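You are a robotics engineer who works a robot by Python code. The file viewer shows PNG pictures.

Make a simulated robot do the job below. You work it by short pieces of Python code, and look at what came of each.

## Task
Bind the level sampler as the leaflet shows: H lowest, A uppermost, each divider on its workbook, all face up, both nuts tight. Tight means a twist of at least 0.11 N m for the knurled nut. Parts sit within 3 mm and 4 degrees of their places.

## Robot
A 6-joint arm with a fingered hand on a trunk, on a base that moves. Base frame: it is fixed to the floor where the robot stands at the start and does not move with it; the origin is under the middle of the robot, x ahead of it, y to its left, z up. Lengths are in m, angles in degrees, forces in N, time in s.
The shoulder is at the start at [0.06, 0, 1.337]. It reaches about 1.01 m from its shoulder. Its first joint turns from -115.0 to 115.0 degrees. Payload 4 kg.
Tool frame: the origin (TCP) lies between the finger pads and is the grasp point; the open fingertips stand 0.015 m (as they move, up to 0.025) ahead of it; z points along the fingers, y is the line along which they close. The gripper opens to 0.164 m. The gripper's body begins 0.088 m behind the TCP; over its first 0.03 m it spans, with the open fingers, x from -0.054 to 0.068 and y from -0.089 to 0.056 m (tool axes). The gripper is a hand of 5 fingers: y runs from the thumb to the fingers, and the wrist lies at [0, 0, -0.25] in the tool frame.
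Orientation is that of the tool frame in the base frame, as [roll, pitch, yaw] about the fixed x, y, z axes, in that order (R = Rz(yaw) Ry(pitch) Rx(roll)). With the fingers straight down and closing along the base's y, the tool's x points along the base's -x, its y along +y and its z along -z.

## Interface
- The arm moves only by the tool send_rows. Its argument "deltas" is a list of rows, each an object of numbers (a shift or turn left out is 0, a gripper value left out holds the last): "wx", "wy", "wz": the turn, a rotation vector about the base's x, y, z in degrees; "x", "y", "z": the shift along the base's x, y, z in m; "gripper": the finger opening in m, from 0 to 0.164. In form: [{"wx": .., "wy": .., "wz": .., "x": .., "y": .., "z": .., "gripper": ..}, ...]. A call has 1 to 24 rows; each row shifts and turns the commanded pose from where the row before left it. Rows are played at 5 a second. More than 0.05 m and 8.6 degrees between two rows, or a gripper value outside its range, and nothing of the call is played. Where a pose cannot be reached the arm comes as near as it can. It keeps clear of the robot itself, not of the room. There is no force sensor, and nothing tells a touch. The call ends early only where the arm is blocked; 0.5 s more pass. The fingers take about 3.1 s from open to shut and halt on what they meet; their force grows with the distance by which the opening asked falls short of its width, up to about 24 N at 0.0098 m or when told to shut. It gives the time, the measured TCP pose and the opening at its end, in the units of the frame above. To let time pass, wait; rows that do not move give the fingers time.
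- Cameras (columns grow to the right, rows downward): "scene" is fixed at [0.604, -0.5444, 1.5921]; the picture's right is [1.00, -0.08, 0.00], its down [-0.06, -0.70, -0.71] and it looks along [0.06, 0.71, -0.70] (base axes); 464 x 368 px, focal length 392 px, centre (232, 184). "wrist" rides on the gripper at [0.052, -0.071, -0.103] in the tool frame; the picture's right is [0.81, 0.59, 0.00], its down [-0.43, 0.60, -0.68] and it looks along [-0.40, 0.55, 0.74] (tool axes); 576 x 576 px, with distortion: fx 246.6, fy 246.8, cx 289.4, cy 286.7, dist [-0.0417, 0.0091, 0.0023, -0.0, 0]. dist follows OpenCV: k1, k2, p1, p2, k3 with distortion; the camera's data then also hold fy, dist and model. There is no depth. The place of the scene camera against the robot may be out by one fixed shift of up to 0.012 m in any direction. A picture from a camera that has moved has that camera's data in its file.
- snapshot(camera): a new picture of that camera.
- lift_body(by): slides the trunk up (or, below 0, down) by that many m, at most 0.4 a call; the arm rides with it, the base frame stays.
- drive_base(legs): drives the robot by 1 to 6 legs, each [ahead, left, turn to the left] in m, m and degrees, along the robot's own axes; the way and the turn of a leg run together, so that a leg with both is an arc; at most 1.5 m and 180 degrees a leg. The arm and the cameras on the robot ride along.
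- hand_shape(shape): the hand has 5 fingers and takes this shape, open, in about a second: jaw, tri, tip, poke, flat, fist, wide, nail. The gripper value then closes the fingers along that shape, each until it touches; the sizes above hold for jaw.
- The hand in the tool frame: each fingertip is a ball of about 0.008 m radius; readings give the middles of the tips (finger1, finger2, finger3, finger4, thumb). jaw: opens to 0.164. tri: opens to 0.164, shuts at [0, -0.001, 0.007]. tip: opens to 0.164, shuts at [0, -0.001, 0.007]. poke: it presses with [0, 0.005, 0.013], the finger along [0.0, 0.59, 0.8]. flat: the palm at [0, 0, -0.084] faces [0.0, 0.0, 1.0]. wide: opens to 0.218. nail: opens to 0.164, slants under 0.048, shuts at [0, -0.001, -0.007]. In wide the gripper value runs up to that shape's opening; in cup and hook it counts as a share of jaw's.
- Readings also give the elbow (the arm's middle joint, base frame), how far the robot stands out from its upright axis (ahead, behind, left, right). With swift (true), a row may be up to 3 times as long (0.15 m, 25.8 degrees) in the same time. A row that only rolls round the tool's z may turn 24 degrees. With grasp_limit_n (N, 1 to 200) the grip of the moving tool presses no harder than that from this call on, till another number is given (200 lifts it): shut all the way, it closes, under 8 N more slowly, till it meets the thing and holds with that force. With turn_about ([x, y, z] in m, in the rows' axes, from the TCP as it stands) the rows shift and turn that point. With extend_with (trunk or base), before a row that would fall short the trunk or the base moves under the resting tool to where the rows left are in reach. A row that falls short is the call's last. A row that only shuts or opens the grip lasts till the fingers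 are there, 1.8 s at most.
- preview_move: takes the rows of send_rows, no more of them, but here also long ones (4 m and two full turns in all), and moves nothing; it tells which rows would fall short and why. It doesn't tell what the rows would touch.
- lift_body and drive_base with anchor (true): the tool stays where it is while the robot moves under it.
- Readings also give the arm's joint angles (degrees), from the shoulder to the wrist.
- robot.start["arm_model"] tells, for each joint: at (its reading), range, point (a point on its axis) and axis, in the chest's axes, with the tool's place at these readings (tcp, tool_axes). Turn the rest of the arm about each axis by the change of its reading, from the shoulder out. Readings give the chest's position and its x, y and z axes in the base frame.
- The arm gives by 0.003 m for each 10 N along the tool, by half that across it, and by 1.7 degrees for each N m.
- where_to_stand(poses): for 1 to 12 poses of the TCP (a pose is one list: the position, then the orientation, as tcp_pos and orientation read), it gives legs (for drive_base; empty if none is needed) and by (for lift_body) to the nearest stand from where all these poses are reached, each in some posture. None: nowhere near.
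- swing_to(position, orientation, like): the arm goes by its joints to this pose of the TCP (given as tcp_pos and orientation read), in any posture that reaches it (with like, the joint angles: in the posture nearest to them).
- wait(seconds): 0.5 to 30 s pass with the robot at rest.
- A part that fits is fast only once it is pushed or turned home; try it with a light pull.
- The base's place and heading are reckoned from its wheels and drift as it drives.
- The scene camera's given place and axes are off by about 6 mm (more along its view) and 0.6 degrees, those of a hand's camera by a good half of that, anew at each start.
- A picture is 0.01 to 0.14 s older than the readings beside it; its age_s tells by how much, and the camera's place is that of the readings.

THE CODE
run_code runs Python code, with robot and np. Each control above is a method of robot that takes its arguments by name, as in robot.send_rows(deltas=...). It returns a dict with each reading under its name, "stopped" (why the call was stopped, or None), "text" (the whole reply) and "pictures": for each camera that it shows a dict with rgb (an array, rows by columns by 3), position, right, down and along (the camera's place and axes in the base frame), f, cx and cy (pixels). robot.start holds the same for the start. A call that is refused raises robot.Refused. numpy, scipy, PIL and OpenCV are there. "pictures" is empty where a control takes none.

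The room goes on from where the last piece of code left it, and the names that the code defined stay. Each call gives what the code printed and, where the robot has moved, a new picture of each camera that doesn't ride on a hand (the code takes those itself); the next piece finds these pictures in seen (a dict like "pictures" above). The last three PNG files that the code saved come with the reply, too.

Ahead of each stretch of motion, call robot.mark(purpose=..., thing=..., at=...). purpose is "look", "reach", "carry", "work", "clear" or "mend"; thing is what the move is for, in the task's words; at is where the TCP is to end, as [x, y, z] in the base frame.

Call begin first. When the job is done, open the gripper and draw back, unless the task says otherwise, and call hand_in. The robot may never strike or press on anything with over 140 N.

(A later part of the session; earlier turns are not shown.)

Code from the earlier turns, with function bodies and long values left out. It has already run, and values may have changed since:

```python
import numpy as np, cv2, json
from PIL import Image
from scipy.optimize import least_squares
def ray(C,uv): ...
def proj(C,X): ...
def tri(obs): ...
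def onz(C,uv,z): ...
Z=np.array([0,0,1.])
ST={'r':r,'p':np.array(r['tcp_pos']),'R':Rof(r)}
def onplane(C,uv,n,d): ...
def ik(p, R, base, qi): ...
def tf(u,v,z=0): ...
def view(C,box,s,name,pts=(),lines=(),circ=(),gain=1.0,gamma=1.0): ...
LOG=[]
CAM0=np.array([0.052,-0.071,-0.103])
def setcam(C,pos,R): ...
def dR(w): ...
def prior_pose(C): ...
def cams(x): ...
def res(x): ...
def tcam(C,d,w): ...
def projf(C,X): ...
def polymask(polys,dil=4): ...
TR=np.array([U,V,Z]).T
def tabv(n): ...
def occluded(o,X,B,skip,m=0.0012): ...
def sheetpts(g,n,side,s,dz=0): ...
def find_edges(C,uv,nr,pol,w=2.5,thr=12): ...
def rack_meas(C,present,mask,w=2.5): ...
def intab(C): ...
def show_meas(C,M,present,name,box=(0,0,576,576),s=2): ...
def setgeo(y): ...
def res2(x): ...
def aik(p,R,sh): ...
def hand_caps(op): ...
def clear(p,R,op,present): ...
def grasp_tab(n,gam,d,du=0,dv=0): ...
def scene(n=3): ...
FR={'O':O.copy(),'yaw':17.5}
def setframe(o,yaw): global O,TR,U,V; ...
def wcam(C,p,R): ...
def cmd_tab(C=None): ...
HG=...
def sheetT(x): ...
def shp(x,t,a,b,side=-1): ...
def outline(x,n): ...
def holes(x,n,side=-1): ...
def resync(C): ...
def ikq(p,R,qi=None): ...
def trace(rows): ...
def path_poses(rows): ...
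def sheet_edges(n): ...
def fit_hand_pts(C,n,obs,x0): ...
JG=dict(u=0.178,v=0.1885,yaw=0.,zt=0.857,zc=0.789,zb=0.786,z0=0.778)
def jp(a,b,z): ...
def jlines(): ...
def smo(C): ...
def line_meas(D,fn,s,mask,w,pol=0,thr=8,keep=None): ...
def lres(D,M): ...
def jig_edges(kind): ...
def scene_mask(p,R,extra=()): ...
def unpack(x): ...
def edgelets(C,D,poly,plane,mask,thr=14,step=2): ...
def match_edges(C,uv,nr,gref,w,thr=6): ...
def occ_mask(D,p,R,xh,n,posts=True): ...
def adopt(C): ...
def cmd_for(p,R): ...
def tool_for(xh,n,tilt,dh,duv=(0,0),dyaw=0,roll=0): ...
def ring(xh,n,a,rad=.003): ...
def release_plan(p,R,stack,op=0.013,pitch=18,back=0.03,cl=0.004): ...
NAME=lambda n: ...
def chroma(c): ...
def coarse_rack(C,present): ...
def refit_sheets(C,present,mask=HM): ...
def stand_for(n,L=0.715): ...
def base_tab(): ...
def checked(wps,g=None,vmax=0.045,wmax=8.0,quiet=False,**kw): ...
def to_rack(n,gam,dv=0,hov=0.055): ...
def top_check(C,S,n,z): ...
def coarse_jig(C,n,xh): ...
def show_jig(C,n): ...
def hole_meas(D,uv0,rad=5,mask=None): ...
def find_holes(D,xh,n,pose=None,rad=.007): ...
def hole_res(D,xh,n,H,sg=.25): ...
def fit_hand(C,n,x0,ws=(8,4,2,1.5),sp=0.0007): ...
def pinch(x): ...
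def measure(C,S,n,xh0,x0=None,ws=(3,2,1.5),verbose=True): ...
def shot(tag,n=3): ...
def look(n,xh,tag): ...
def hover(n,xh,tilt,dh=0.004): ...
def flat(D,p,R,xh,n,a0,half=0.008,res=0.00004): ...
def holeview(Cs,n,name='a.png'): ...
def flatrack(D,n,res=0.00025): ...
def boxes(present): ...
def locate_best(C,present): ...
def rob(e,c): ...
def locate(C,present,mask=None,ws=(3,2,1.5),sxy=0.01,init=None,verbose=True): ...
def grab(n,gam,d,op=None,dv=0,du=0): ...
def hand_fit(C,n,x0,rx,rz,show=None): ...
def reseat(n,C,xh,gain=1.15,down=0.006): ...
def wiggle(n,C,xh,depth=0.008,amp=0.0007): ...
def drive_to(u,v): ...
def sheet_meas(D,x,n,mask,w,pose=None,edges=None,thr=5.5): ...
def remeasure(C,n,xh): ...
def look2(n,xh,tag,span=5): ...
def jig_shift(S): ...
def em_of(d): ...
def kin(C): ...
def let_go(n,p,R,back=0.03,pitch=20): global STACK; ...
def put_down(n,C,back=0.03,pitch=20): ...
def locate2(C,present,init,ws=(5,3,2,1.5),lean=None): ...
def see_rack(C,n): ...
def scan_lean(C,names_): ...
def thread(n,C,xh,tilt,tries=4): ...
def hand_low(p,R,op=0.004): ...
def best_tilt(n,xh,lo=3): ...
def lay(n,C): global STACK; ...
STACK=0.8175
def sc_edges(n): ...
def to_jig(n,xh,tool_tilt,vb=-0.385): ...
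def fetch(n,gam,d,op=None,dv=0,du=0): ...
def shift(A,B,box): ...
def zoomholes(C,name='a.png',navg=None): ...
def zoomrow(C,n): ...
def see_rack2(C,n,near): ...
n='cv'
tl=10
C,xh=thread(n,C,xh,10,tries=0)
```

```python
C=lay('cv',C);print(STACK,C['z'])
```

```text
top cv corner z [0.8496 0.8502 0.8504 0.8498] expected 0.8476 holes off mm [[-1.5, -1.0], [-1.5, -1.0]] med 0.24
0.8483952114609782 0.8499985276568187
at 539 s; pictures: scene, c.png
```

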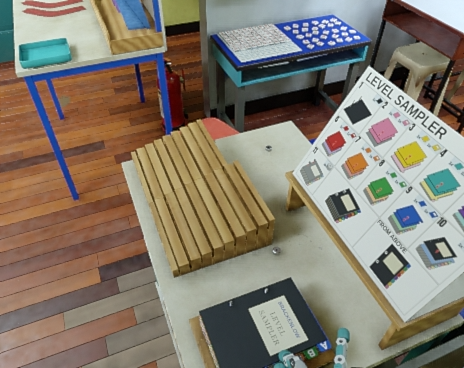

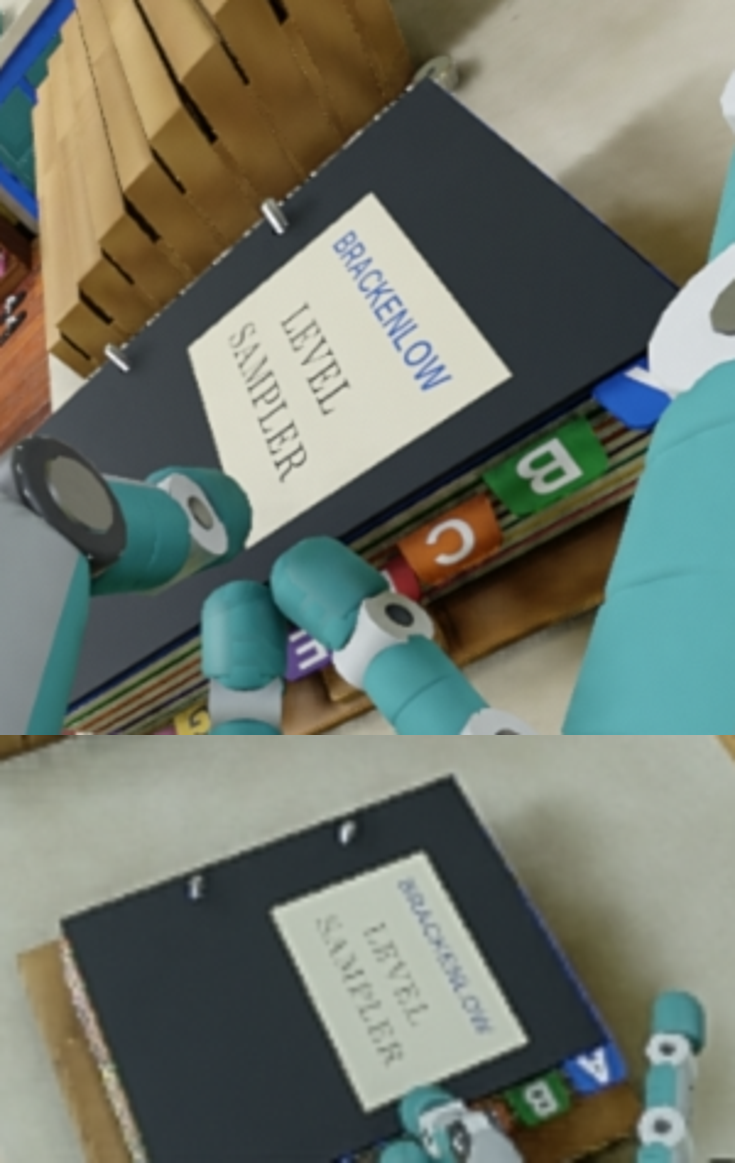

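```python
C_cv=C
NP=np.array([0.308,0.310,0.787]);NF=np.array([0.469,0.676,0.783])
rows=[]
for i,l in enumerate(LOG):
    if 'pose' not in l: continue
    D=wcam(l,*l['pose'])
    for nm,X in(('near',NP),('far',NF)):
        d=X-D['position'];
        if d@D['along']<=0: continue
        q=proj(D,X[None])[0]
        if q.min()>15 and q.max()<560 and not HG[int(q[1]),int(q[0])]: rows.append((nm,round(float(np.linalg.norm(d)),3),i,l['tag'],np.round(q)))
for nm in('near','far'):
    r=sorted([x for x in rows if x[0]==nm],key=lambda t:t[1]);print(nm,[(x[1],x[2],x[3]) for x in r if x[3].split()[0] in('rack','laid')][:24])
S=C['S'];Image.fromarray(np.hstack([view(S,(262,238,290,266),20,None,pts=[NP[None]]),view(S,(255,135,283,163),20,None,pts=[NF[None]])])).save('a.png')
Image.fromarray(view(S,(285,60,464,310),4.5,None)).save('b.png')
```

```text
near [(0.39, 21, 'laid dH'), (0.392, 35, 'laid wG'), (0.394, 85, 'laid dE'), (0.395, 55, 'laid wF'), (0.395, 65, 'laid dF'), (0.395, 77, 'laid wE'), (0.401, 95, 'laid wD'), (0.403, 115, 'laid wC'), (0.403, 124, 'laid dC'), (0.403, 155, 'laid wA'), (0.404, 131, 'laid wB'), (0.405, 105, 'laid dD'), (0.407, 165, 'laid dA'), (0.407, 173, 'laid cv'), (0.408, 146, 'laid dB'), (0.413, 166, 'rack cv'), (0.416, 48, 'rack wF'), (0.473, 156, 'rack dA')]
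far [(0.457, 96, 'rack dD'), (0.47, 36, 'rack dG'), (0.493, 66, 'rack wE'), (0.5, 132, 'rack dB'), (0.511, 147, 'rack wA'), (0.545, 56, 'rack dF'), (0.567, 106, 'rack wC')]
at 539 s; pictures: a.png, b.png
```

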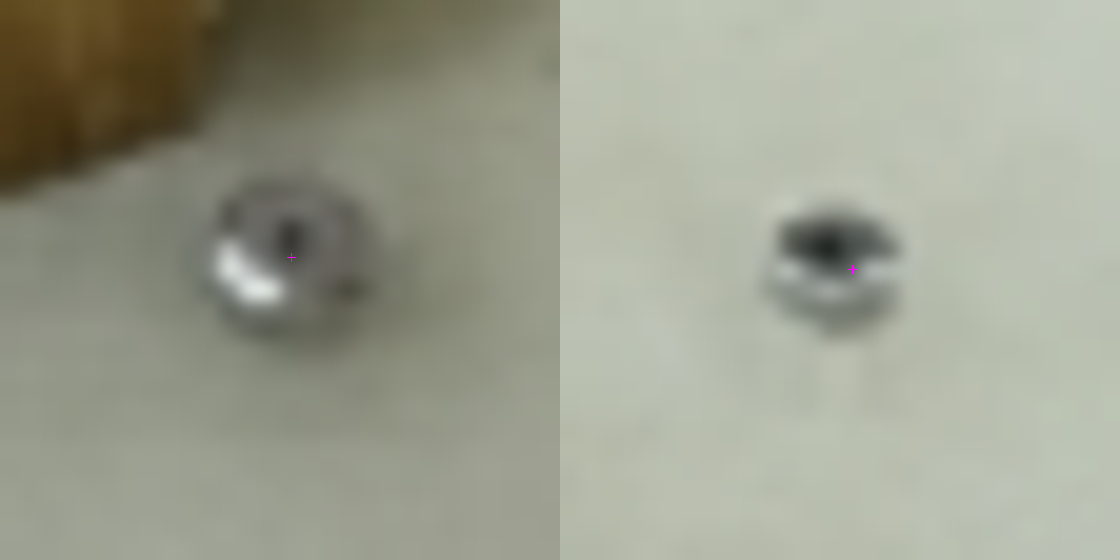

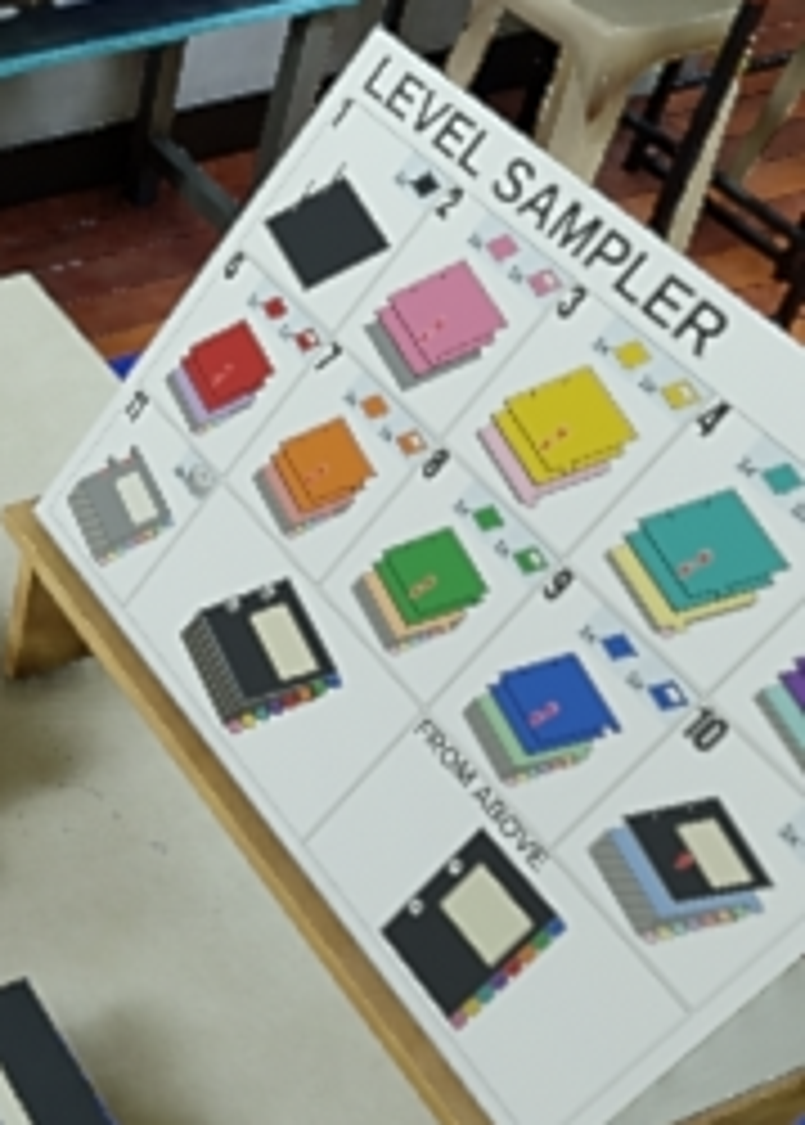

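```python
def cyl(c,r,h):
    t=np.linspace(0,2*np.pi,25);ring_=np.stack([r*np.cos(t),r*np.sin(t),0*t],1);return [c+ring_,c+ring_+[0,0,h]]
def nutcrop(D,X,rad=14,s=12,lines=(),pts=()):
    c=np.round(proj(D,X[None])[0]).astype(int);return view(D,(c[0]-rad,c[1]-rad,c[0]+rad,c[1]+rad),s,None,lines=lines,pts=pts),c
r1=[];r2=[]
for i in(21,55,65,166):
    l=LOG[i];D=wcam(l,*l['pose']);im,c=nutcrop(D,NP);r1.append(im);print(i,c)
for i in(96,36,132,147):
    l=LOG[i];D=wcam(l,*l['pose']);im,c=nutcrop(D,NF);r2.append(im);print(i,c)
Image.fromarray(np.vstack([np.hstack(r1),np.hstack(r2)])).save('a.png')
l=LOG[166];Image.fromarray(view(l,(0,0,576,576),2,None)).save('b.png')
```

```text
21 [362  24]
55 [355  32]
65 [361  34]
166 [213 190]
96 [367 227]
36 [371 233]
132 [382 277]
147 [376 266]
at 539 s; pictures: a.png, b.png
```

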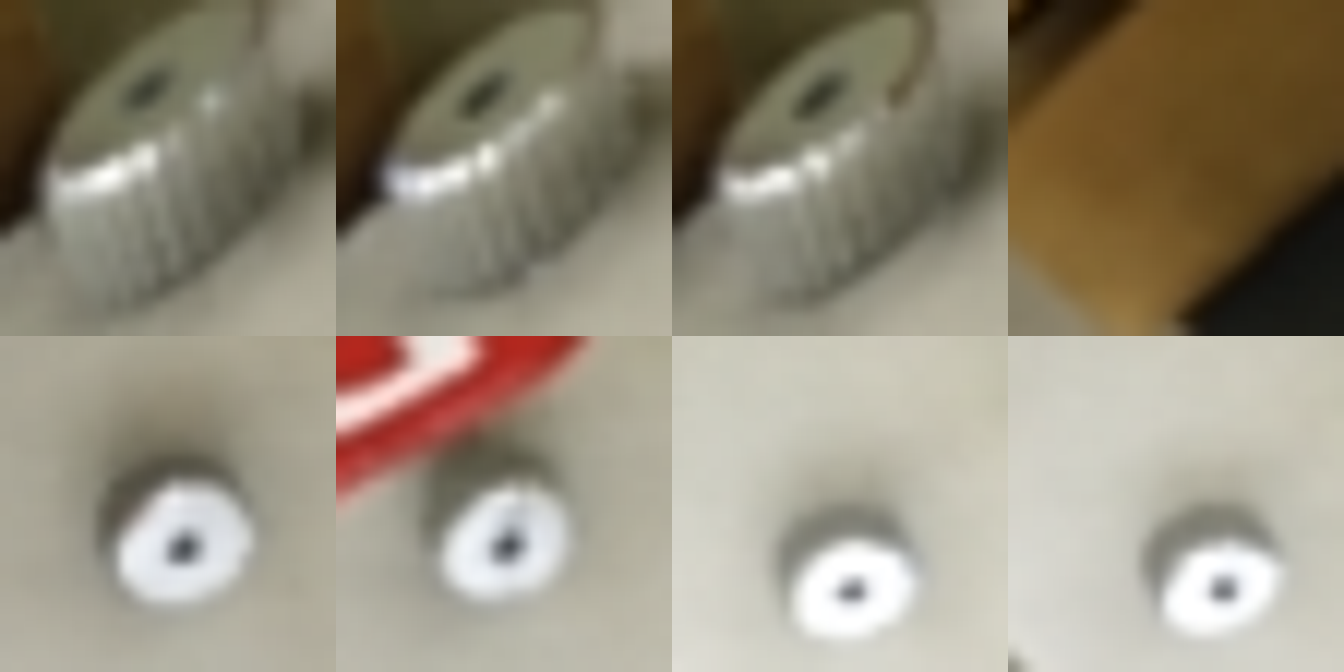

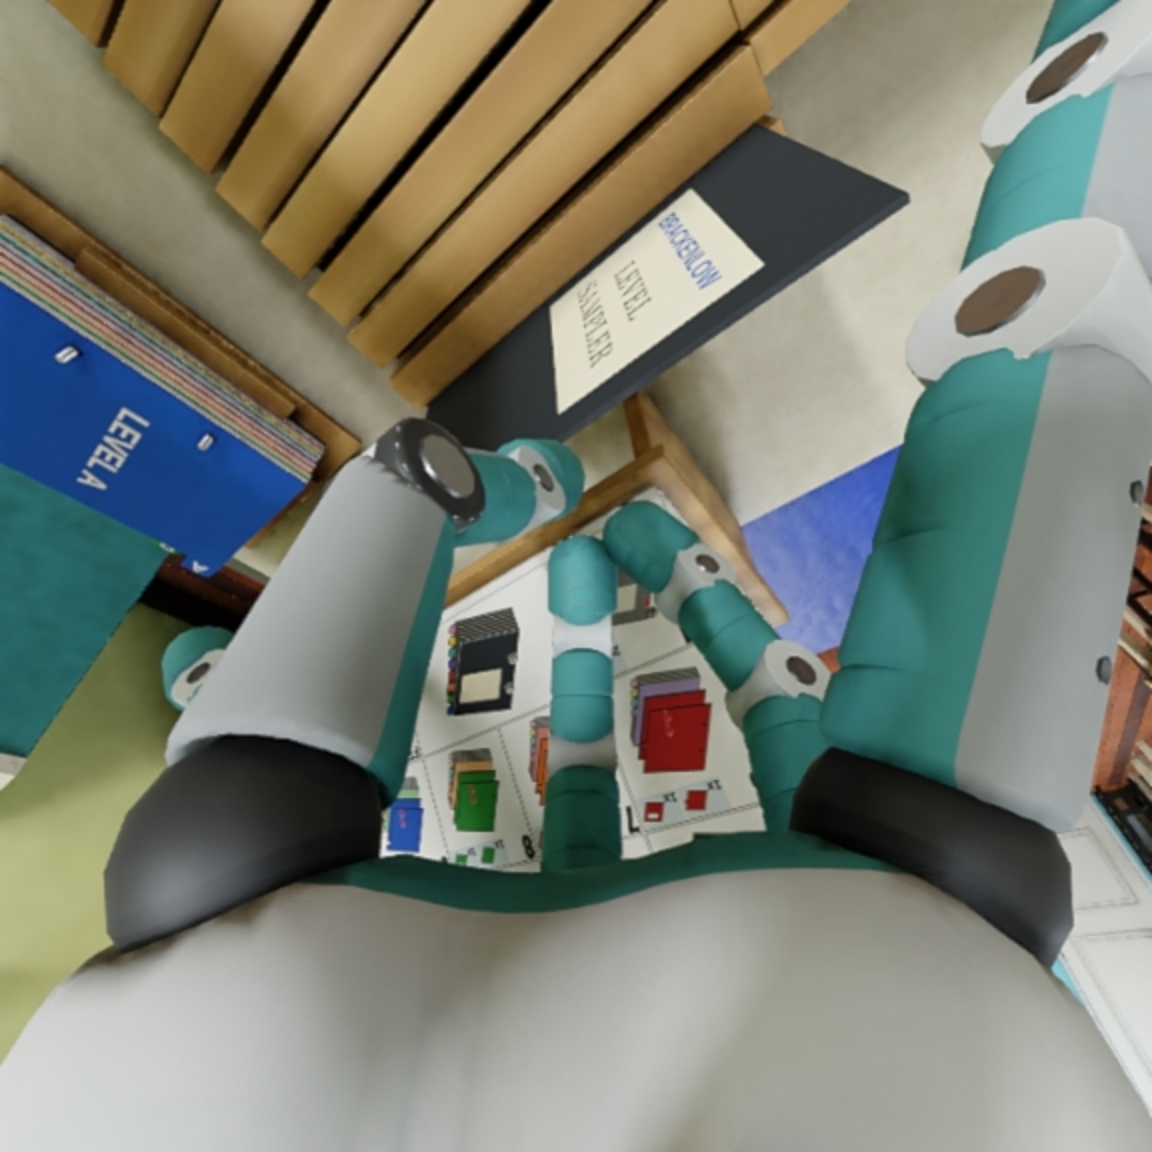

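```python
def tri2(obs,x0):
    so=least_squares(lambda x:np.concatenate([(projf(D,x[None])[0]-q) for D,q in obs]),x0,x_scale=.01);return so.x,np.round(so.fun,1)
W=lambda i:wcam(LOG[i],*LOG[i]['pose'])
Xn,e=tri2([(W(21),(359.6,17)),(W(55),(352.6,25.4)),(W(65),(358.4,27.5)),(S,(276,249.4))],NP);print(Xn,e)
Xf,e=tri2([(W(96),(367.8,230.25)),(W(36),(370.8,236)),(W(132),(382.5,283.8)),(W(147),(379.5,272.7)),(S,(267.9,146.85))],NF);print(Xf,e)
r1=[nutcrop(D,Xn-[0,0,.005],rad=r,s=336/2/r,lines=cyl(Xn-[0,0,.01],.01,.01))[0] for D,r in((W(21),21),(W(55),21),(W(65),21),(S,8))]
r2=[nutcrop(D,Xf-[0,0,.005],rad=r,s=336/2/r,lines=cyl(Xf-[0,0,.01],.01,.01))[0] for D,r in((W(96),12),(W(36),12),(W(132),12),(S,8))]
Image.fromarray(np.vstack([np.hstack(r1),np.hstack(r2)])).save('a.png')
```

```text
[0.3071 0.3083 0.7943] [-0.3 -0.   0.2 -0.2 -0.   0.3  0.3 -0.2]
[0.4634 0.6746 0.8007] [-0.2  1.   1.3  1.6  0.2 -1.9 -2.3 -1.7  0.2 -2.5]
at 539 s; pictures: a.png
```

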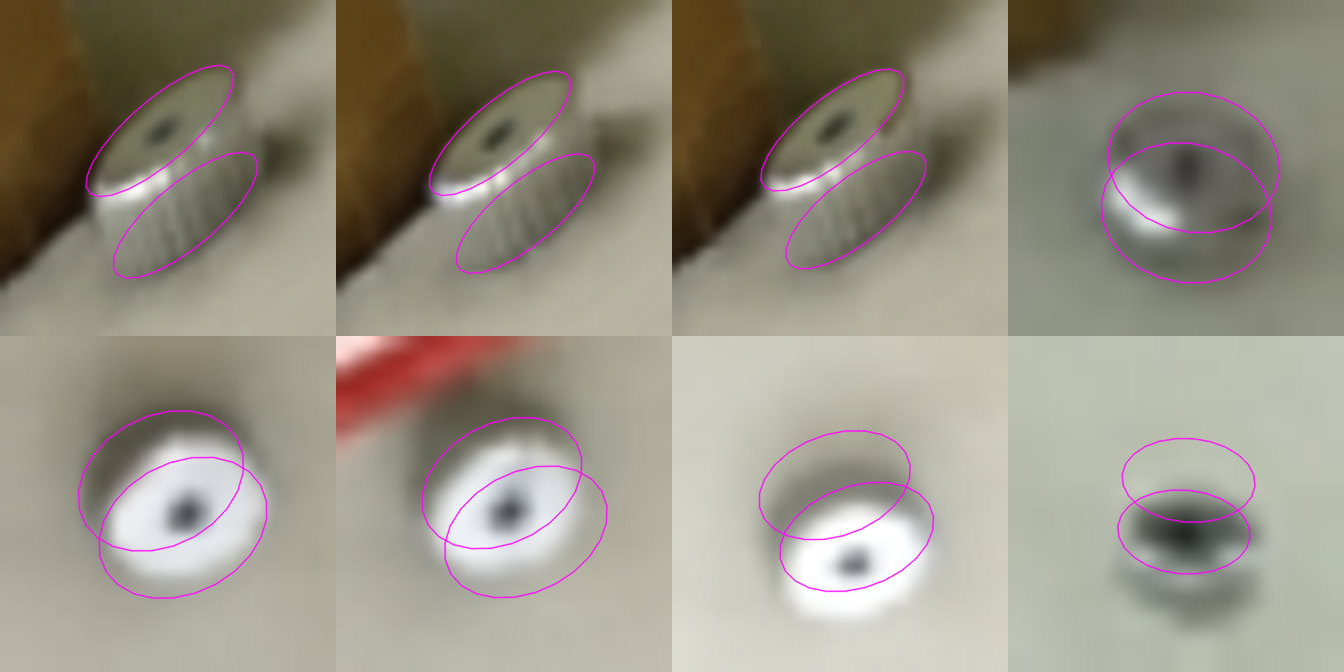

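```python
seen_=set()
for i,l in enumerate(LOG):
    f=np.round(np.array(l['r']['fingertips'])*1e3).astype(int);key=(round(l['r']['opening'],3),tuple(f[0]//3))
    if key in seen_: continue
    seen_.add(key);print(i,l['tag'],l['r']['shape'],l['r']['opening'],f.tolist())
print(robot.start['fingertips'],robot.start['opening'])
print(ST['r']['text'])
```

```text
0 w3 tri 0.0148 [[112, -36, -12], [9, 14, 7], [-9, 12, 7], [-113, -36, -11], [0, -16, 7]]
2 w5 tri 0.012 [[112, -36, -12], [8, 11, 5], [-9, 10, 7], [-113, -36, -11], [0, -13, 7]]
3 w6 tri 0.0036 [[103, -33, -3], [6, 7, 6], [-5, 7, 6], [-103, -32, -3], [0, -7, 5]]
4 w7 tri 0.0036 [[89, -29, 5], [6, 7, 6], [-5, 7, 6], [-89, -28, 5], [0, -7, 5]]
10 w13 tri 0.0046 [[89, -29, 5], [5, 6, 6], [-6, 5, 5], [-89, -28, 5], [0, -8, 6]]
11 w14 tri 0.0127 [[107, -35, -6], [7, 11, 6], [-8, 11, 6], [-108, -35, -7], [0, -13, 7]]
12 rack dH tri 0.013 [[113, -37, -12], [7, 11, 6], [-8, 11, 6], [-113, -38, -12], [0, -13, 7]]
13 lift dH tri 0.0001 [[89, -30, 5], [7, 7, 8], [-5, 7, 7], [-100, -32, 0], [0, -4, 5]]
21 laid dH tri 0.0112 [[111, -36, -9], [8, 11, 7], [-9, 12, 7], [-112, -36, -11], [-1, -14, 7]]
23 lift wG tri 0.0039 [[90, -29, 6], [6, 7, 7], [-5, 7, 6], [-89, -30, 5], [0, -8, 5]]
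25 pre wG tri 0.0027 [[90, -29, 6], [6, 7, 8], [-4, 7, 5], [-89, -30, 5], [0, -8, 5]]
35 laid wG tri 0.0115 [[110, -35, -8], [9, 10, 6], [-8, 11, 6], [-109, -36, -8], [1, -12, 6]]
37 lift dG tri 0.0 [[100, -32, 0], [7, 6, 7], [-5, 6, 7], [-91, -28, 5], [-1, -5, 5]]
49 lift wF tri 0.0007 [[91, -29, 5], [6, 7, 7], [-7, 7, 8], [-94, -31, 3], [0, -6, 5]]
50 stand wF tri 0.0007 [[89, -29, 5], [5, 8, 7], [-7, 7, 8], [-94, -31, 3], [0, -6, 5]]
55 laid wF tri 0.0123 [[109, -36, -8], [7, 12, 6], [-8, 12, 7], [-109, -36, -8], [0, -13, 5]]
56 rack dF tri 0.0133 [[114, -36, -11], [7, 12, 6], [-8, 12, 7], [-112, -37, -11], [1, -14, 6]]
57 lift dF tri 0.0 [[90, -30, 5], [6, 7, 7], [-5, 6, 8], [-94, -31, 2], [1, -5, 5]]
65 laid dF tri 0.012 [[112, -37, -11], [8, 13, 7], [-9, 11, 7], [-113, -37, -11], [0, -14, 6]]
67 lift wE tri 0.0034 [[89, -29, 5], [6, 7, 7], [-5, 7, 6], [-100, -33, 0], [0, -7, 4]]
71 fine wE tri 0.0023 [[89, -29, 5], [6, 6, 6], [-7, 5, 6], [-100, -32, 0], [0, -9, 6]]
78 rack dE tri 0.0118 [[114, -36, -10], [8, 10, 6], [-9, 11, 6], [-113, -37, -11], [0, -14, 7]]
95 laid wD tri 0.0125 [[110, -35, -8], [9, 11, 6], [-7, 11, 6], [-109, -36, -8], [0, -14, 6]]
106 rack wC tri 0.0126 [[113, -36, -10], [9, 12, 6], [-8, 12, 6], [-112, -36, -10], [0, -14, 7]]
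115 laid wC tri 0.0113 [[108, -35, -6], [8, 10, 8], [-8, 10, 6], [-111, -36, -9], [0, -14, 6]]
124 laid dC tri 0.0113 [[111, -36, -10], [10, 11, 7], [-9, 11, 7], [-111, -36, -9], [0, -14, 6]]
125 rack wB tri 0.0115 [[113, -37, -12], [10, 11, 7], [-9, 12, 7], [-112, -37, -11], [0, -14, 6]]
133 lift dB tri 0.0026 [[89, -29, 6], [4, 4, 7], [-5, 4, 6], [-89, -29, 5], [0, -7, 4]]
135 pre dB tri 0.0017 [[89, -29, 6], [5, 3, 6], [-5, 3, 5], [-89, -29, 5], [0, -9, 7]]
147 rack wA tri 0.0114 [[114, -37, -10], [10, 11, 7], [-8, 11, 7], [-112, -35, -11], [0, -13, 7]]
148 lift wA tri 0.0042 [[97, -32, 3], [6, 5, 6], [-5, 4, 8], [-100, -32, 0], [0, -9, 4]]
[[0.0853, -0.027, 0.0067], [0.0531, 0.0732, 0.0066], [-0.053, 0.0728, 0.0074], [-0.0849, -0.0277, 0.0069], [0.0005, -0.0901, 0.0067]] 0.164
time_s: 539.1
tcp_pos: [0.7309, -0.2698, 0.8745]
orientation: [-109.8, 1.9, 18.2]
opening: 0.0124
shape: tri
fingertips: [[0.1095, -0.0361, -0.0083], [0.0074, 0.0111, 0.0057], [-0.0082, 0.0113, 0.0062], [-0.1091, -0.0359, -0.0087], [0.0007, -0.0136, 0.0059]]
joint angles: [-39.5, 85.1, 0.0, 75.1, 104.4, 64.0, 22.2]
elbow: [0.6742, -0.6089, 1.3289]
joints allow a turn about the tool's z of: [150.0, -190.0]
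trunk travel left (down, up): [-0.865, 0.125]
robot x, y, heading: [0.3478, -0.8448, 1.8]
stands out: [0.53, 0.311, 0.61, 0.308]
chest position: [0.3478, -0.8414, 1.3358]
chest axes: [[0.9996, 0.0293, -0.0015], [-0.0293, 0.9996, -0.0025], [0.0015, 0.0026, 1.0]]
at 539 s; pictures: none, as the robot has not moved
```

```python
S=scene(4)
def rackwire(u1=0.305,v0=0.331,zt=0.88,zb=0.784):
    return [[(0.2,v0,zb),(u1,v0,zb),(u1,v0,zt),(u1,0.6,zt)],[(u1,v0,zt),(0.25,v0,zt)],[(u1,v0,zb),(u1,0.6,zb)]]
a=view(S,(215,130,315,270),7,None,lines=rackwire()+cyl(Xn-[0,0,.01],.01,.01))
b=view(W(65),(230,0,400,140),7,None,lines=rackwire())
Image.fromarray(a).save('a.png');Image.fromarray(b).save('b.png')
l=LOG[167];print(l['tag'])
for q in [(230,0)]: pass
Image.fromarray(view(W(166),(150,0,450,260),4,None,lines=rackwire())).save('c.png')
```

```text
lift cv
at 539 s; pictures: a.png, b.png, c.png
```

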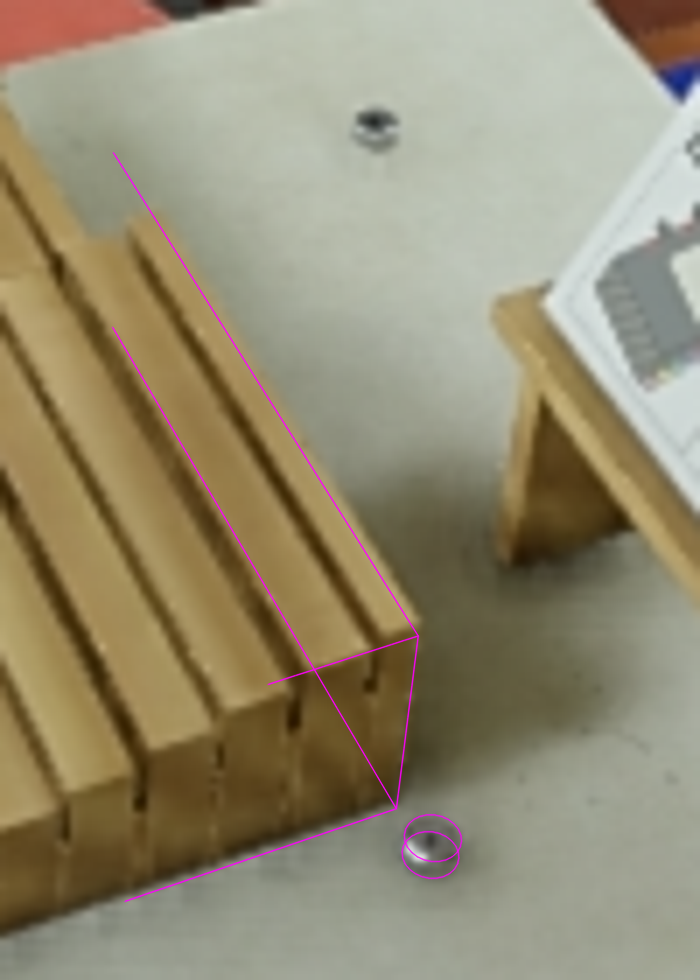

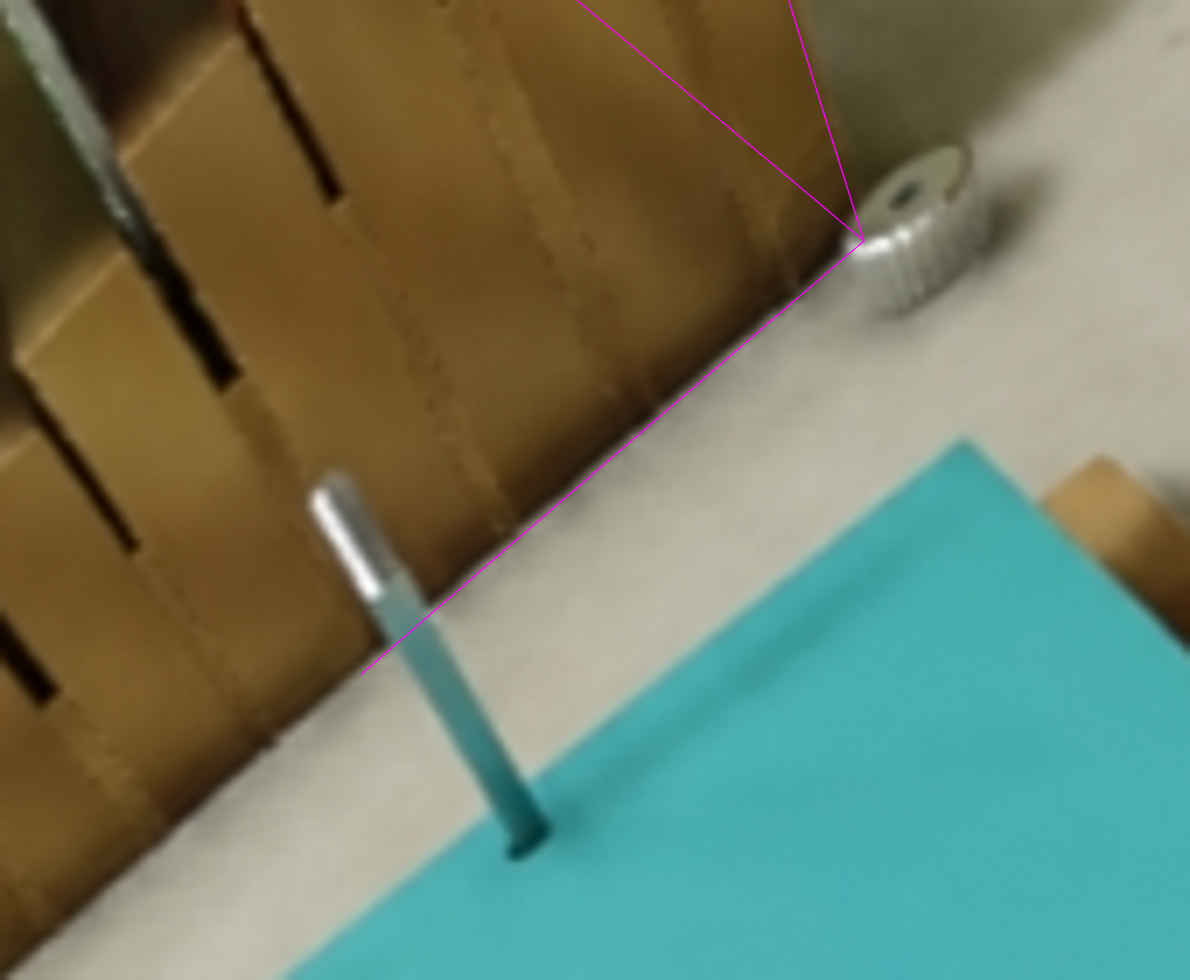

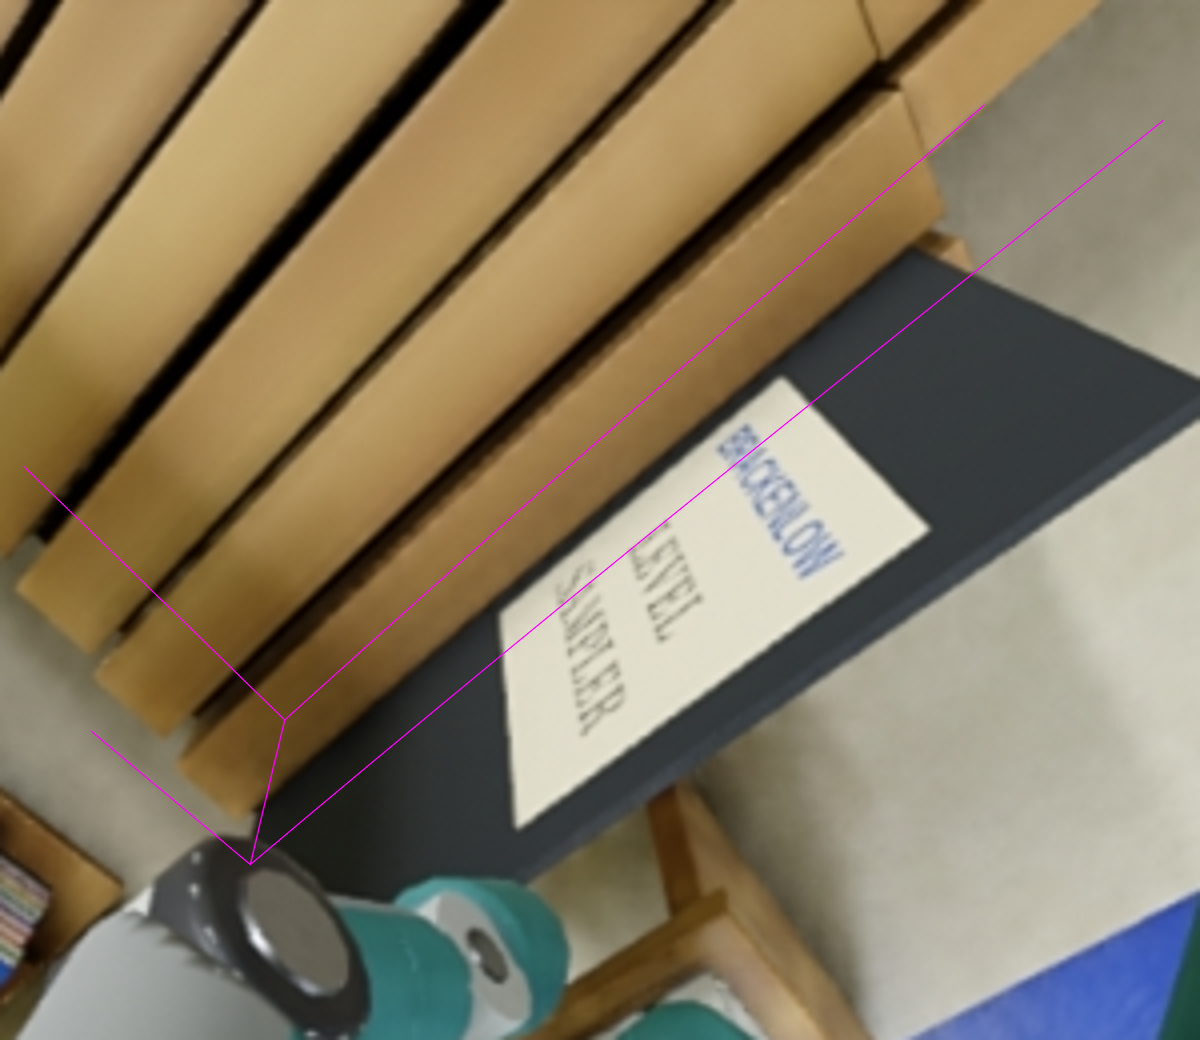

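```python
print(tri([(S,np.array((285.4,173.0))),(W(166),np.array((331.7,223.2)))]))
print('rack top corner',onplane(S,np.array([274.4,218.6]),np.array([0,0.331,0]),np.array([0,1.,0])) if True else '')
print('now',np.round(cmd_tab()[0],3))
def Rt(az,th,roll=0):
    a,t=np.radians([az,th]);z=np.array([np.cos(a)*np.sin(t),np.sin(a)*np.sin(t),-np.cos(t)]);y=np.array([-np.cos(a)*np.cos(t),-np.sin(a)*np.cos(t),-np.sin(t)])
    return np.array([np.cross(y,z),y,z]).T@dR([0,0,np.radians(roll)])
AZ=dict(f1=-18,f2=54,f3=126,f4=198,th=-90)
def jaw_pts(op):
    r=op/2+0.008;P=[];N=[]
    for nm,az in AZ.items():
        e=np.array([np.cos(np.radians(az)),np.sin(np.radians(az)),0]);Q=[e*r+Z*.007,e*(r+.0145)-Z*.014,e*(r+.032)-Z*.042,e*.047-Z*.09];rr=[.008,.0095,.0115,.012]
        for i in range(3):
            for t in np.linspace(0,1,8): P.append(np.r_[Q[i]+(Q[i+1]-Q[i])*t,rr[i]+(rr[i+1]-rr[i])*t]);N.append(nm)
    for z in np.arange(-.096,-.26,-.015):
        for a in np.arange(0,360,15): P.append([.05*np.cos(np.radians(a)),.05*np.sin(np.radians(a)),z,.008]);N.append('body')
    for z in(-.108,-.13,-.15): P.append([.052,-.071,z,.022]);N.append('cam')
    return np.array(P),np.array(N)
OB=dict(table=([0,0,0.7],[.7,.85,.784]),rack=([.265,.331,.7],[.307,.57,.887]),rack2=([.209,.331,.7],[.265,.79,.878]),rack3=([.05,.331,.7],[.209,.79,.86]),stack=([.071,.036,.7],[.283,.201,.850]),jig=([.05,.03,.7],[.305,.22,.80]),leaf=([.425,0,.7],[.7,.48,.885]),leaf2=([.47,0,.7],[.7,.48,.94]),leaf3=([.52,0,.7],[.7,.48,1.0]),leaf4=([.57,0,.7],[.7,.48,1.1]))
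def room(p,R,op,lim=0.02,skip=()):
    P,N=jaw_pts(op);X=p+P[:,:3]@R.T;o={}
    for k,(lo,hi) in OB.items():
        if k in skip: continue
        d=np.linalg.norm(np.maximum(0,np.maximum(np.array(lo)-X,X-np.array(hi))),axis=1)-P[:,3];i=d.argmin()
        if d[i]<lim:o[k]=(str(N[i]),round(float(d[i])*1e3,1))
    return o
def press_pose(X,az,th,op=0.003,dz=0):
    R=Rt(az,th);c=np.array([0,0.809*(op/2+.008),.007]);return X+Z*(0.008+dz)-R@c,R
def ik_at(p,R,bu,bv,zc=1.337,qi=(0,60,0,80,30,50,0),hd=-17.5):
    b=tf(bu,bv);return ik(tf(*p),TR@R,(b[0],b[1],FR['yaw']+hd,zc),qi)
NG=np.array([0.338,0.270,0.794])
for az in(95,105,115):
  for th in(40,45,50):
    a=press_pose(Xn,az,th);b=press_pose(NG,az,th)
    print(az,th,room(*a,0.003,.012,('table',)),room(*b,0.003,.012,('table',)))
    for bv in(-0.05,0.05):
        print('    ',bv,[ (np.round(q[[0,1,3,4,5,6]]).astype(int).tolist(),round(e,4)) for q,e in (ik_at(*a,-0.345,bv),ik_at(*b,-0.345,bv))])
for az in range(60,200,18): print(az,room(NG+Z*0.005,Rt(az,0),0.034,.02,('table',)),np.round(ik_at(NG+Z*0.005,Rt(az,0),-0.345,0.05)[0]))
```

```text
(array([0.3919, 0.4437, 0.9037]), [array([ 0.3, -0.3]), array([-0.5, -0.6])])
rack top corner [0.0964 3.0211 1.3428]
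now [0.178 0.032 0.877]
95 40 {'rack': ('th', 1.5), 'stack': ('body', 8.4)} {}
     -0.05 [([-37, 93, 45, 58, 47, 61], np.float64(0.0)), ([-33, 98, 35, 53, 52, 65], np.float64(0.0))]
     0.05 [([-28, 89, 56, 58, 49, 51], np.float64(0.0)), ([-25, 93, 46, 53, 54, 55], np.float64(0.0))]
95 45 {'rack': ('th', 2.6), 'stack': ('body', 2.8)} {'jig': ('f3', 11.0)}
     -0.05 [([-36, 96, 43, 63, 50, 56], np.float64(0.0)), ([-32, 101, 32, 58, 56, 61], np.float64(0.0))]
     0.05 [([-27, 91, 53, 62, 53, 47], np.float64(0.0)), ([-23, 96, 42, 57, 58, 52], np.float64(0.0))]
95 50 {'rack': ('th', 3.7), 'stack': ('body', -1.0)} {'stack': ('body', 12.0), 'jig': ('f3', 7.7)}
     -0.05 [([-34, 98, 40, 68, 54, 53], np.float64(0.0)), ([-30, 105, 26, 61, 60, 60], np.float64(0.0))]
     0.05 [([-25, 94, 50, 66, 57, 44], np.float64(0.0)), ([-22, 100, 37, 60, 63, 50], np.float64(0.0))]
105 40 {'rack': ('th', 1.9)} {}
     -0.05 [([-37, 102, 28, 49, 59, 65], np.float64(0.0)), ([-33, 110, 12, 45, 65, 69], np.float64(0.0037))]
     0.05 [([-28, 94, 44, 50, 57, 52], np.float64(0.0)), ([-25, 101, 29, 45, 65, 57], np.float64(0.0))]
105 45 {'rack': ('th', 2.9), 'stack': ('body', 9.5)} {'leaf': ('body', 8.7)}
     -0.05 [([-35, 107, 19, 52, 64, 64], np.float64(0.0)), ([-32, 111, 12, 50, 66, 65], np.float64(0.0064))]
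     0.05 [([-27, 97, 40, 53, 62, 50], np.float64(0.0)), ([-23, 111, 12, 47, 73, 60], np.float64(0.0002))]
105 50 {'rack': ('th', 4.0), 'stack': ('body', 4.0)} {'leaf': ('body', 5.0)}
     -0.05 [([-34, 112, 12, 56, 67, 63], np.float64(0.0022)), ([-30, 112, 12, 55, 68, 62], np.float64(0.0094))]
     0.05 [([-25, 102, 33, 56, 67, 50], np.float64(0.0)), ([-22, 112, 12, 51, 75, 57], np.float64(0.0044))]
115 40 {'rack': ('th', 2.7)} {'leaf': ('body', 1.8)}
     -0.05 [([-37, 109, 12, 43, 68, 65], np.float64(0.0068)), ([-33, 109, 12, 42, 68, 63], np.float64(0.0135))]
     0.05 [([-29, 103, 26, 42, 69, 54], np.float64(0.0)), ([-25, 109, 12, 39, 75, 57], np.float64(0.0066))]
115 45 {'rack': ('th', 3.6)} {'leaf': ('body', -5.2)}
     -0.05 [([-36, 110, 12, 48, 69, 62], np.float64(0.0098)), ([-32, 110, 12, 46, 70, 60], np.float64(0.017))]
     0.05 [([-27, 111, 12, 45, 76, 56], np.float64(0.0018)), ([-24, 110, 12, 43, 76, 55], np.float64(0.0112))]
115 50 {'rack': ('th', 4.6)} {'leaf': ('body', -8.0), 'leaf2': ('body', 3.1)}
     -0.05 [([-34, 111, 12, 52, 71, 59], np.float64(0.0133)), ([-31, 111, 12, 51, 72, 58], np.float64(0.0209))]
     0.05 [([-26, 112, 12, 48, 78, 54], np.float64(0.0063)), ([-23, 111, 12, 47, 78, 53], np.float64(0.0161))]
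60 {'rack': ('f4', 7.1), 'leaf': ('cam', 0.9)} [-38.  90.   0.  44.   0.  46. 141.]
78 {'rack': ('body', 13.0), 'jig': ('f3', 17.7), 'leaf': ('cam', 8.7)} [-38.  90.   0.  44.   0.  46. 123.]
96 {'rack': ('body', 13.0), 'jig': ('f3', 14.9)} [-38.  90.   0.  44.   0.  46. 105.]
114 {'rack': ('th', 0.4)} [-38.  90.   0.  44.   0.  46.  87.]
132 {'rack': ('th', 7.1), 'leaf': ('f2', 19.7)} [-38.  90.   0.  44.   0.  46.  69.]
150 {'rack': ('cam', -2.0), 'jig': ('f4', 17.7), 'leaf': ('f2', 18.8)} [-38.  90.   0.  44.   0.  46.  51.]
168 {'rack': ('cam', -2.0), 'rack2': ('cam', 10.4), 'jig': ('f4', 14.9)} [-38.  90.   0.  44.   0.  46.  33.]
186 {'rack': ('f1', 0.4), 'rack2': ('cam', 11.5)} [-38.  90.   0.  44.   0.  46.  15.]
at 539 s; pictures: none, as the robot has not moved
```

```python
for q in[(285.4,173),(398,328),(402,324)]: print('ledge',q,np.round(onz(S,np.array(q),0.904),3))
for q in[(287,210.5),(297,211),(379,345),(384,349),(464,315)]: print('foot',q,np.round(onz(S,np.array(q),0.784),3))
Image.fromarray(view(S,(270,150,464,368),4.5,None,lines=[[(0.392,0.444,0.904),(0.392,0.10,0.904)],[(0.392,0.444,0.784),(0.392,0.10,0.784)]]+cyl(NG-[0,0,.01],.01,.01))).save('a.png')
```

```text
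ledge (285.4, 173) [0.391 0.443 0.904]
ledge (398, 328) [0.387 0.004 0.904]
ledge (402, 324) [0.399 0.008 0.904]
foot (287, 210.5) [0.396 0.418 0.784]
foot (297, 211) [0.421 0.406 0.784]
foot (379, 345) [0.398 0.021 0.784]
foot (384, 349) [0.403 0.011 0.784]
foot (464, 315) [0.611 0.005 0.784]
at 539 s; pictures: a.png
```

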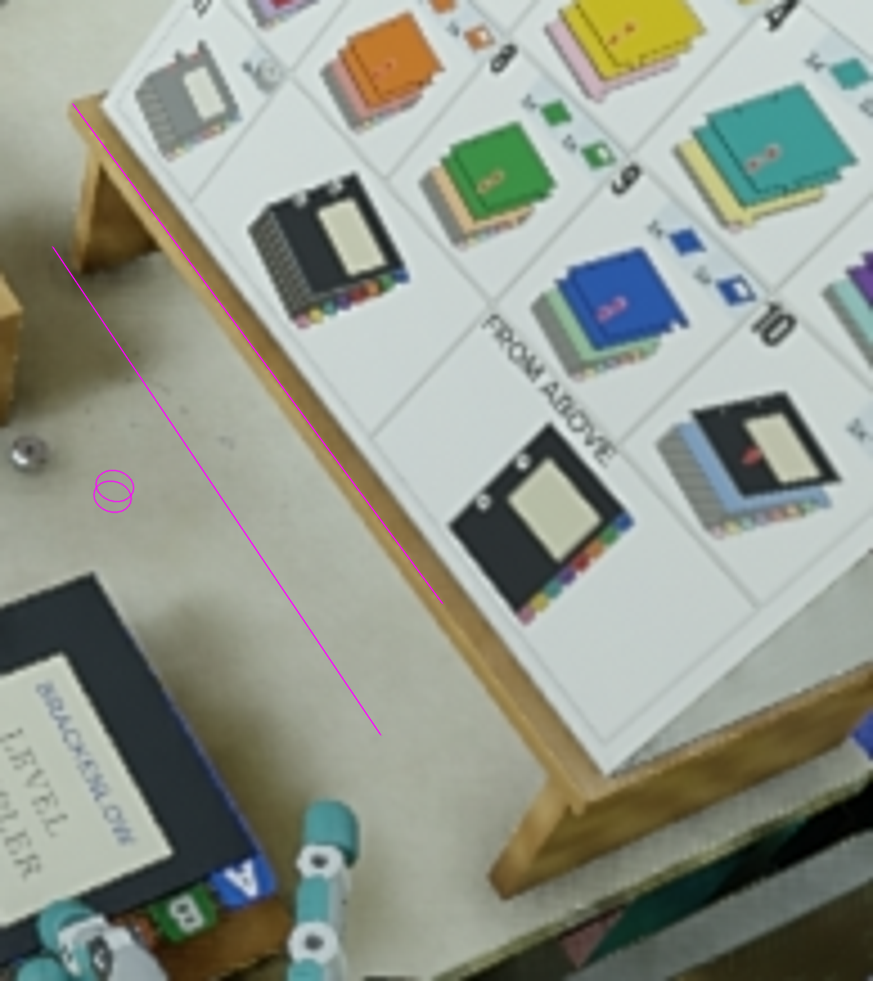

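```python
print({k:round(float(v),4) for k,v in JG.items()})
o,d=ray(S,np.array([368.5,66.]));print('board top',o+d*(0.443-o[1])/d[1])
for k in list(OB):
    if k.startswith('leaf'): del OB[k]
OB['ledge']=([.385,0,.885],[.7,.45,.907])
for i in range(8): OB['leaf%d'%i]=([.395+.02*i,0,.885],[.7,.45,.907+.02*(i+.7)])
OB['jig']=([.05,.03,.7],[JG['u']+.105+JG['ma']+.002,JG['v']+.012+JG['mb']+.002,JG['zb']+.001]);OB['fence']=([.1,.03,.7],[.255,.215,.806]);OB['fence2']=([.1,.08,.7],[.297,.17,.806])
best=[]
for u in np.arange(.300,.331,.003):
    for v in np.arange(.245,.286,.003):
        for az in range(180,330,6):
            o=room(np.array([u,v,0.7995]),Rt(az,0),0.032,.05,('table',));best.append((min(x[1] for x in o.values()),round(u,3),round(v,3),az))
best.sort(reverse=True)
for b in best[:10]: print(b,room(np.array([b[1],b[2],0.7995]),Rt(b[3],0),0.032,.02,('table',)))
```

```text
{'u': 0.1769, 'v': 0.188, 'yaw': -0.0023, 'zt': 0.8587, 'zc': 0.7924, 'zb': 0.7896, 'z0': 0.778, 'ma': 0.0204, 'mb': 0.0203}
board top [0.5661 0.443  1.1638]
(12.8, np.float64(0.312), np.float64(0.26), 288) {'rack': ('body', 14.8), 'stack': ('f1', 14.6), 'jig': ('th', 12.8), 'ledge': ('f4', 12.9)}
(12.8, np.float64(0.312), np.float64(0.26), 216) {'rack': ('body', 14.9), 'stack': ('th', 14.6), 'jig': ('f4', 12.8), 'ledge': ('f3', 12.9)}
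(12.2, np.float64(0.312), np.float64(0.263), 216) {'rack': ('body', 12.2), 'stack': ('th', 17.6), 'jig': ('f4', 14.5), 'ledge': ('f3', 12.9)}
(12.2, np.float64(0.309), np.float64(0.263), 216) {'rack': ('body', 12.2), 'stack': ('th', 17.6), 'jig': ('f4', 12.5), 'ledge': ('f3', 15.9)}
(12.1, np.float64(0.312), np.float64(0.263), 288) {'rack': ('body', 12.1), 'stack': ('f1', 17.6), 'jig': ('th', 14.5), 'ledge': ('f4', 12.9)}
(12.1, np.float64(0.312), np.float64(0.263), 282) {'rack': ('body', 12.9), 'rack2': ('f2', 19.5), 'jig': ('th', 12.1), 'ledge': ('f4', 13.2)}
(12.1, np.float64(0.312), np.float64(0.263), 210) {'rack': ('body', 12.5), 'rack2': ('f1', 19.5), 'jig': ('f4', 12.1), 'ledge': ('f3', 13.2)}
(12.0, np.float64(0.309), np.float64(0.263), 288) {'rack': ('body', 12.0), 'stack': ('f1', 17.6), 'jig': ('th', 12.5), 'ledge': ('f4', 15.9)}
(11.1, np.float64(0.312), np.float64(0.257), 288) {'rack': ('body', 17.6), 'stack': ('f1', 11.6), 'jig': ('th', 11.1), 'ledge': ('f4', 12.9)}
(11.1, np.float64(0.312), np.float64(0.257), 216) {'rack': ('body', 17.7), 'stack': ('th', 11.6), 'jig': ('f4', 11.1), 'ledge': ('f3', 12.9)}
at 539 s; pictures: none, as the robot has not moved
```

```python
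for i in range(8): OB['leaf%d'%i]=([.395+.02*i,0,.885],[.7,.45,.907+.0305*(i+.7)])
NG=np.array([0.312,0.260,0.7943])
def press_pose(X,az,th,op=0.003,dz=0,roll=-72):
    R=Rt(az,th);c=np.array([0,0.809*(op/2+.008),.007]);return X+Z*(0.008+dz)-R@c,Rt(az,th,roll)
for az in(95,100,105):
  for th in(36,40,44):
    a=press_pose(Xn+[0,-.002,0],az,th);m=press_pose((Xn+NG)/2,az,th-10);b=press_pose(NG,az,th-20);h=(a[0]-a[1][:,2]*0.07,a[1])
    print(az,th,room(*a,0.003,.014,('table',)),room(*m,0.003,.014,('table',)),room(*b,0.003,.014,('table',)),room(*h,0.003,.014,('table',)))
    print('    ',[ (np.round(q[[0,1,3,4,5,6]]).astype(int).tolist(),round(float(e),4)) for q,e in (ik_at(*a,-0.35,.03),ik_at(*b,-0.35,.03),ik_at(*h,-0.35,.03))])
for X,az in((NG,216),(jp(.04,0,.87)[0],216),(jp(-.04,0,.87)[0],216)): print(np.round(ik_at(X,Rt(az,0),-0.35,.03)[0]))
R=Rt(100,40,-72);print('cam',R@CAM0)
```

```text
95 36 {'rack': ('f1', 1.9), 'stack': ('f4', 13.5)} {'rack': ('f1', 12.7), 'stack': ('f4', 12.2), 'ledge': ('body', 13.9)} {'stack': ('f4', 4.7), 'ledge': ('body', 13.2)} {}
     [([-31, 88, 54, 54, 46, -15], 0.0), ([-34, 83, 58, 26, 38, 9], 0.0), ([-27, 79, 65, 53, 47, -18], 0.0)]
95 40 {'rack': ('f1', 3.5), 'stack': ('body', 7.1), 'ledge': ('body', 13.0)} {'stack': ('f4', 6.5), 'ledge': ('body', 12.9)} {'stack': ('f4', 1.2), 'ledge': ('body', 12.6)} {}
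     [([-30, 90, 53, 58, 49, -19], 0.0), ([-33, 84, 58, 32, 39, 3], 0.0), ([-26, 81, 63, 57, 50, -22], 0.0)]
95 44 {'rack': ('f1', 4.3), 'stack': ('body', 1.3), 'ledge': ('body', 12.2)} {'stack': ('f4', 1.3), 'ledge': ('body', 12.3)} {'stack': ('f4', -1.9), 'ledge': ('body', 12.0)} {'stack': ('f4', 10.4)}
     [([-29, 92, 51, 61, 52, -22], 0.0), ([-31, 84, 58, 38, 40, -3], 0.0), ([-24, 83, 61, 60, 54, -25], 0.0)]
100 36 {'rack': ('f1', 2.1), 'ledge': ('body', 8.4)} {'rack': ('f1', 12.9), 'stack': ('f4', 13.0), 'ledge': ('body', 10.4)} {'stack': ('f4', 5.7), 'ledge': ('body', 11.7)} {}
     [([-31, 91, 49, 50, 50, -15], 0.0), ([-34, 84, 56, 25, 41, 6], 0.0), ([-27, 81, 59, 49, 52, -17], 0.0)]
100 40 {'rack': ('f1', 3.7), 'stack': ('f4', 9.3), 'ledge': ('body', 6.0), 'leaf0': ('body', 12.8)} {'stack': ('f4', 8.2), 'ledge': ('body', 8.8)} {'stack': ('f4', 3.3), 'ledge': ('body', 10.2)} {'ledge': ('body', 13.2), 'leaf0': ('body', 12.7)}
     [([-30, 93, 47, 53, 53, -18], 0.0), ([-33, 85, 56, 31, 42, 0], 0.0), ([-26, 83, 57, 52, 55, -21], 0.0)]
100 44 {'rack': ('f1', 4.5), 'stack': ('body', 5.7), 'ledge': ('body', 4.2), 'leaf0': ('body', 10.3)} {'stack': ('f4', 4.4), 'ledge': ('body', 6.6)} {'stack': ('f4', 2.1), 'ledge': ('body', 8.6)} {'ledge': ('body', 6.6), 'leaf0': ('body', 9.8)}
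     [([-29, 95, 44, 56, 57, -20], 0.0), ([-31, 86, 55, 36, 44, -6], 0.0), ([-24, 86, 54, 55, 58, -23], 0.0)]
105 36 {'rack': ('f1', 2.3), 'ledge': ('body', 2.1), 'leaf0': ('body', 7.6)} {'rack': ('f1', 13.4), 'ledge': ('body', 6.3), 'leaf0': ('body', 13.2)} {'stack': ('f4', 8.0), 'ledge': ('body', 9.8)} {'ledge': ('f3', 10.4), 'leaf0': ('body', 8.8)}
     [([-31, 93, 43, 46, 55, -15], 0.0), ([-34, 85, 54, 24, 43, 2], 0.0), ([-27, 84, 53, 45, 56, -17], 0.0)]
105 40 {'rack': ('f1', 3.9), 'ledge': ('body', -1.1), 'leaf0': ('body', 4.0)} {'stack': ('f4', 11.9), 'ledge': ('body', 4.5), 'leaf0': ('body', 10.6)} {'stack': ('f4', 6.6), 'ledge': ('body', 7.1)} {'ledge': ('f3', 5.8), 'leaf0': ('body', 3.7)}
     [([-30, 96, 40, 49, 58, -17], 0.0), ([-33, 86, 53, 29, 45, -3], 0.0), ([-26, 86, 50, 48, 60, -20], 0.0)]
105 44 {'rack': ('f1', 4.7), 'stack': ('body', 8.8), 'ledge': ('body', -4.1), 'leaf0': ('body', 0.5), 'leaf1': ('body', 12.0)} {'stack': ('f4', 9.4), 'ledge': ('body', 0.7), 'leaf0': ('body', 7.0)} {'stack': ('f4', 6.3), 'ledge': ('body', 4.8), 'leaf0': ('body', 12.5)} {'ledge': ('body', -1.3), 'leaf0': ('body', -0.3), 'leaf1': ('body', 11.4)}
     [([-29, 99, 36, 52, 62, -18], 0.0), ([-31, 87, 52, 34, 47, -8], 0.0), ([-24, 89, 46, 50, 63, -21], 0.0)]
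[-40.  87.   0.  50.   0.  42. -14.]
[-36.  63.   0.  92.   0.  25. -17.]
[-40.  57.   0. 107.   0.  16. -14.]
cam [-0.0487 -0.0203  0.1248]
at 539 s; pictures: none, as the robot has not moved
```

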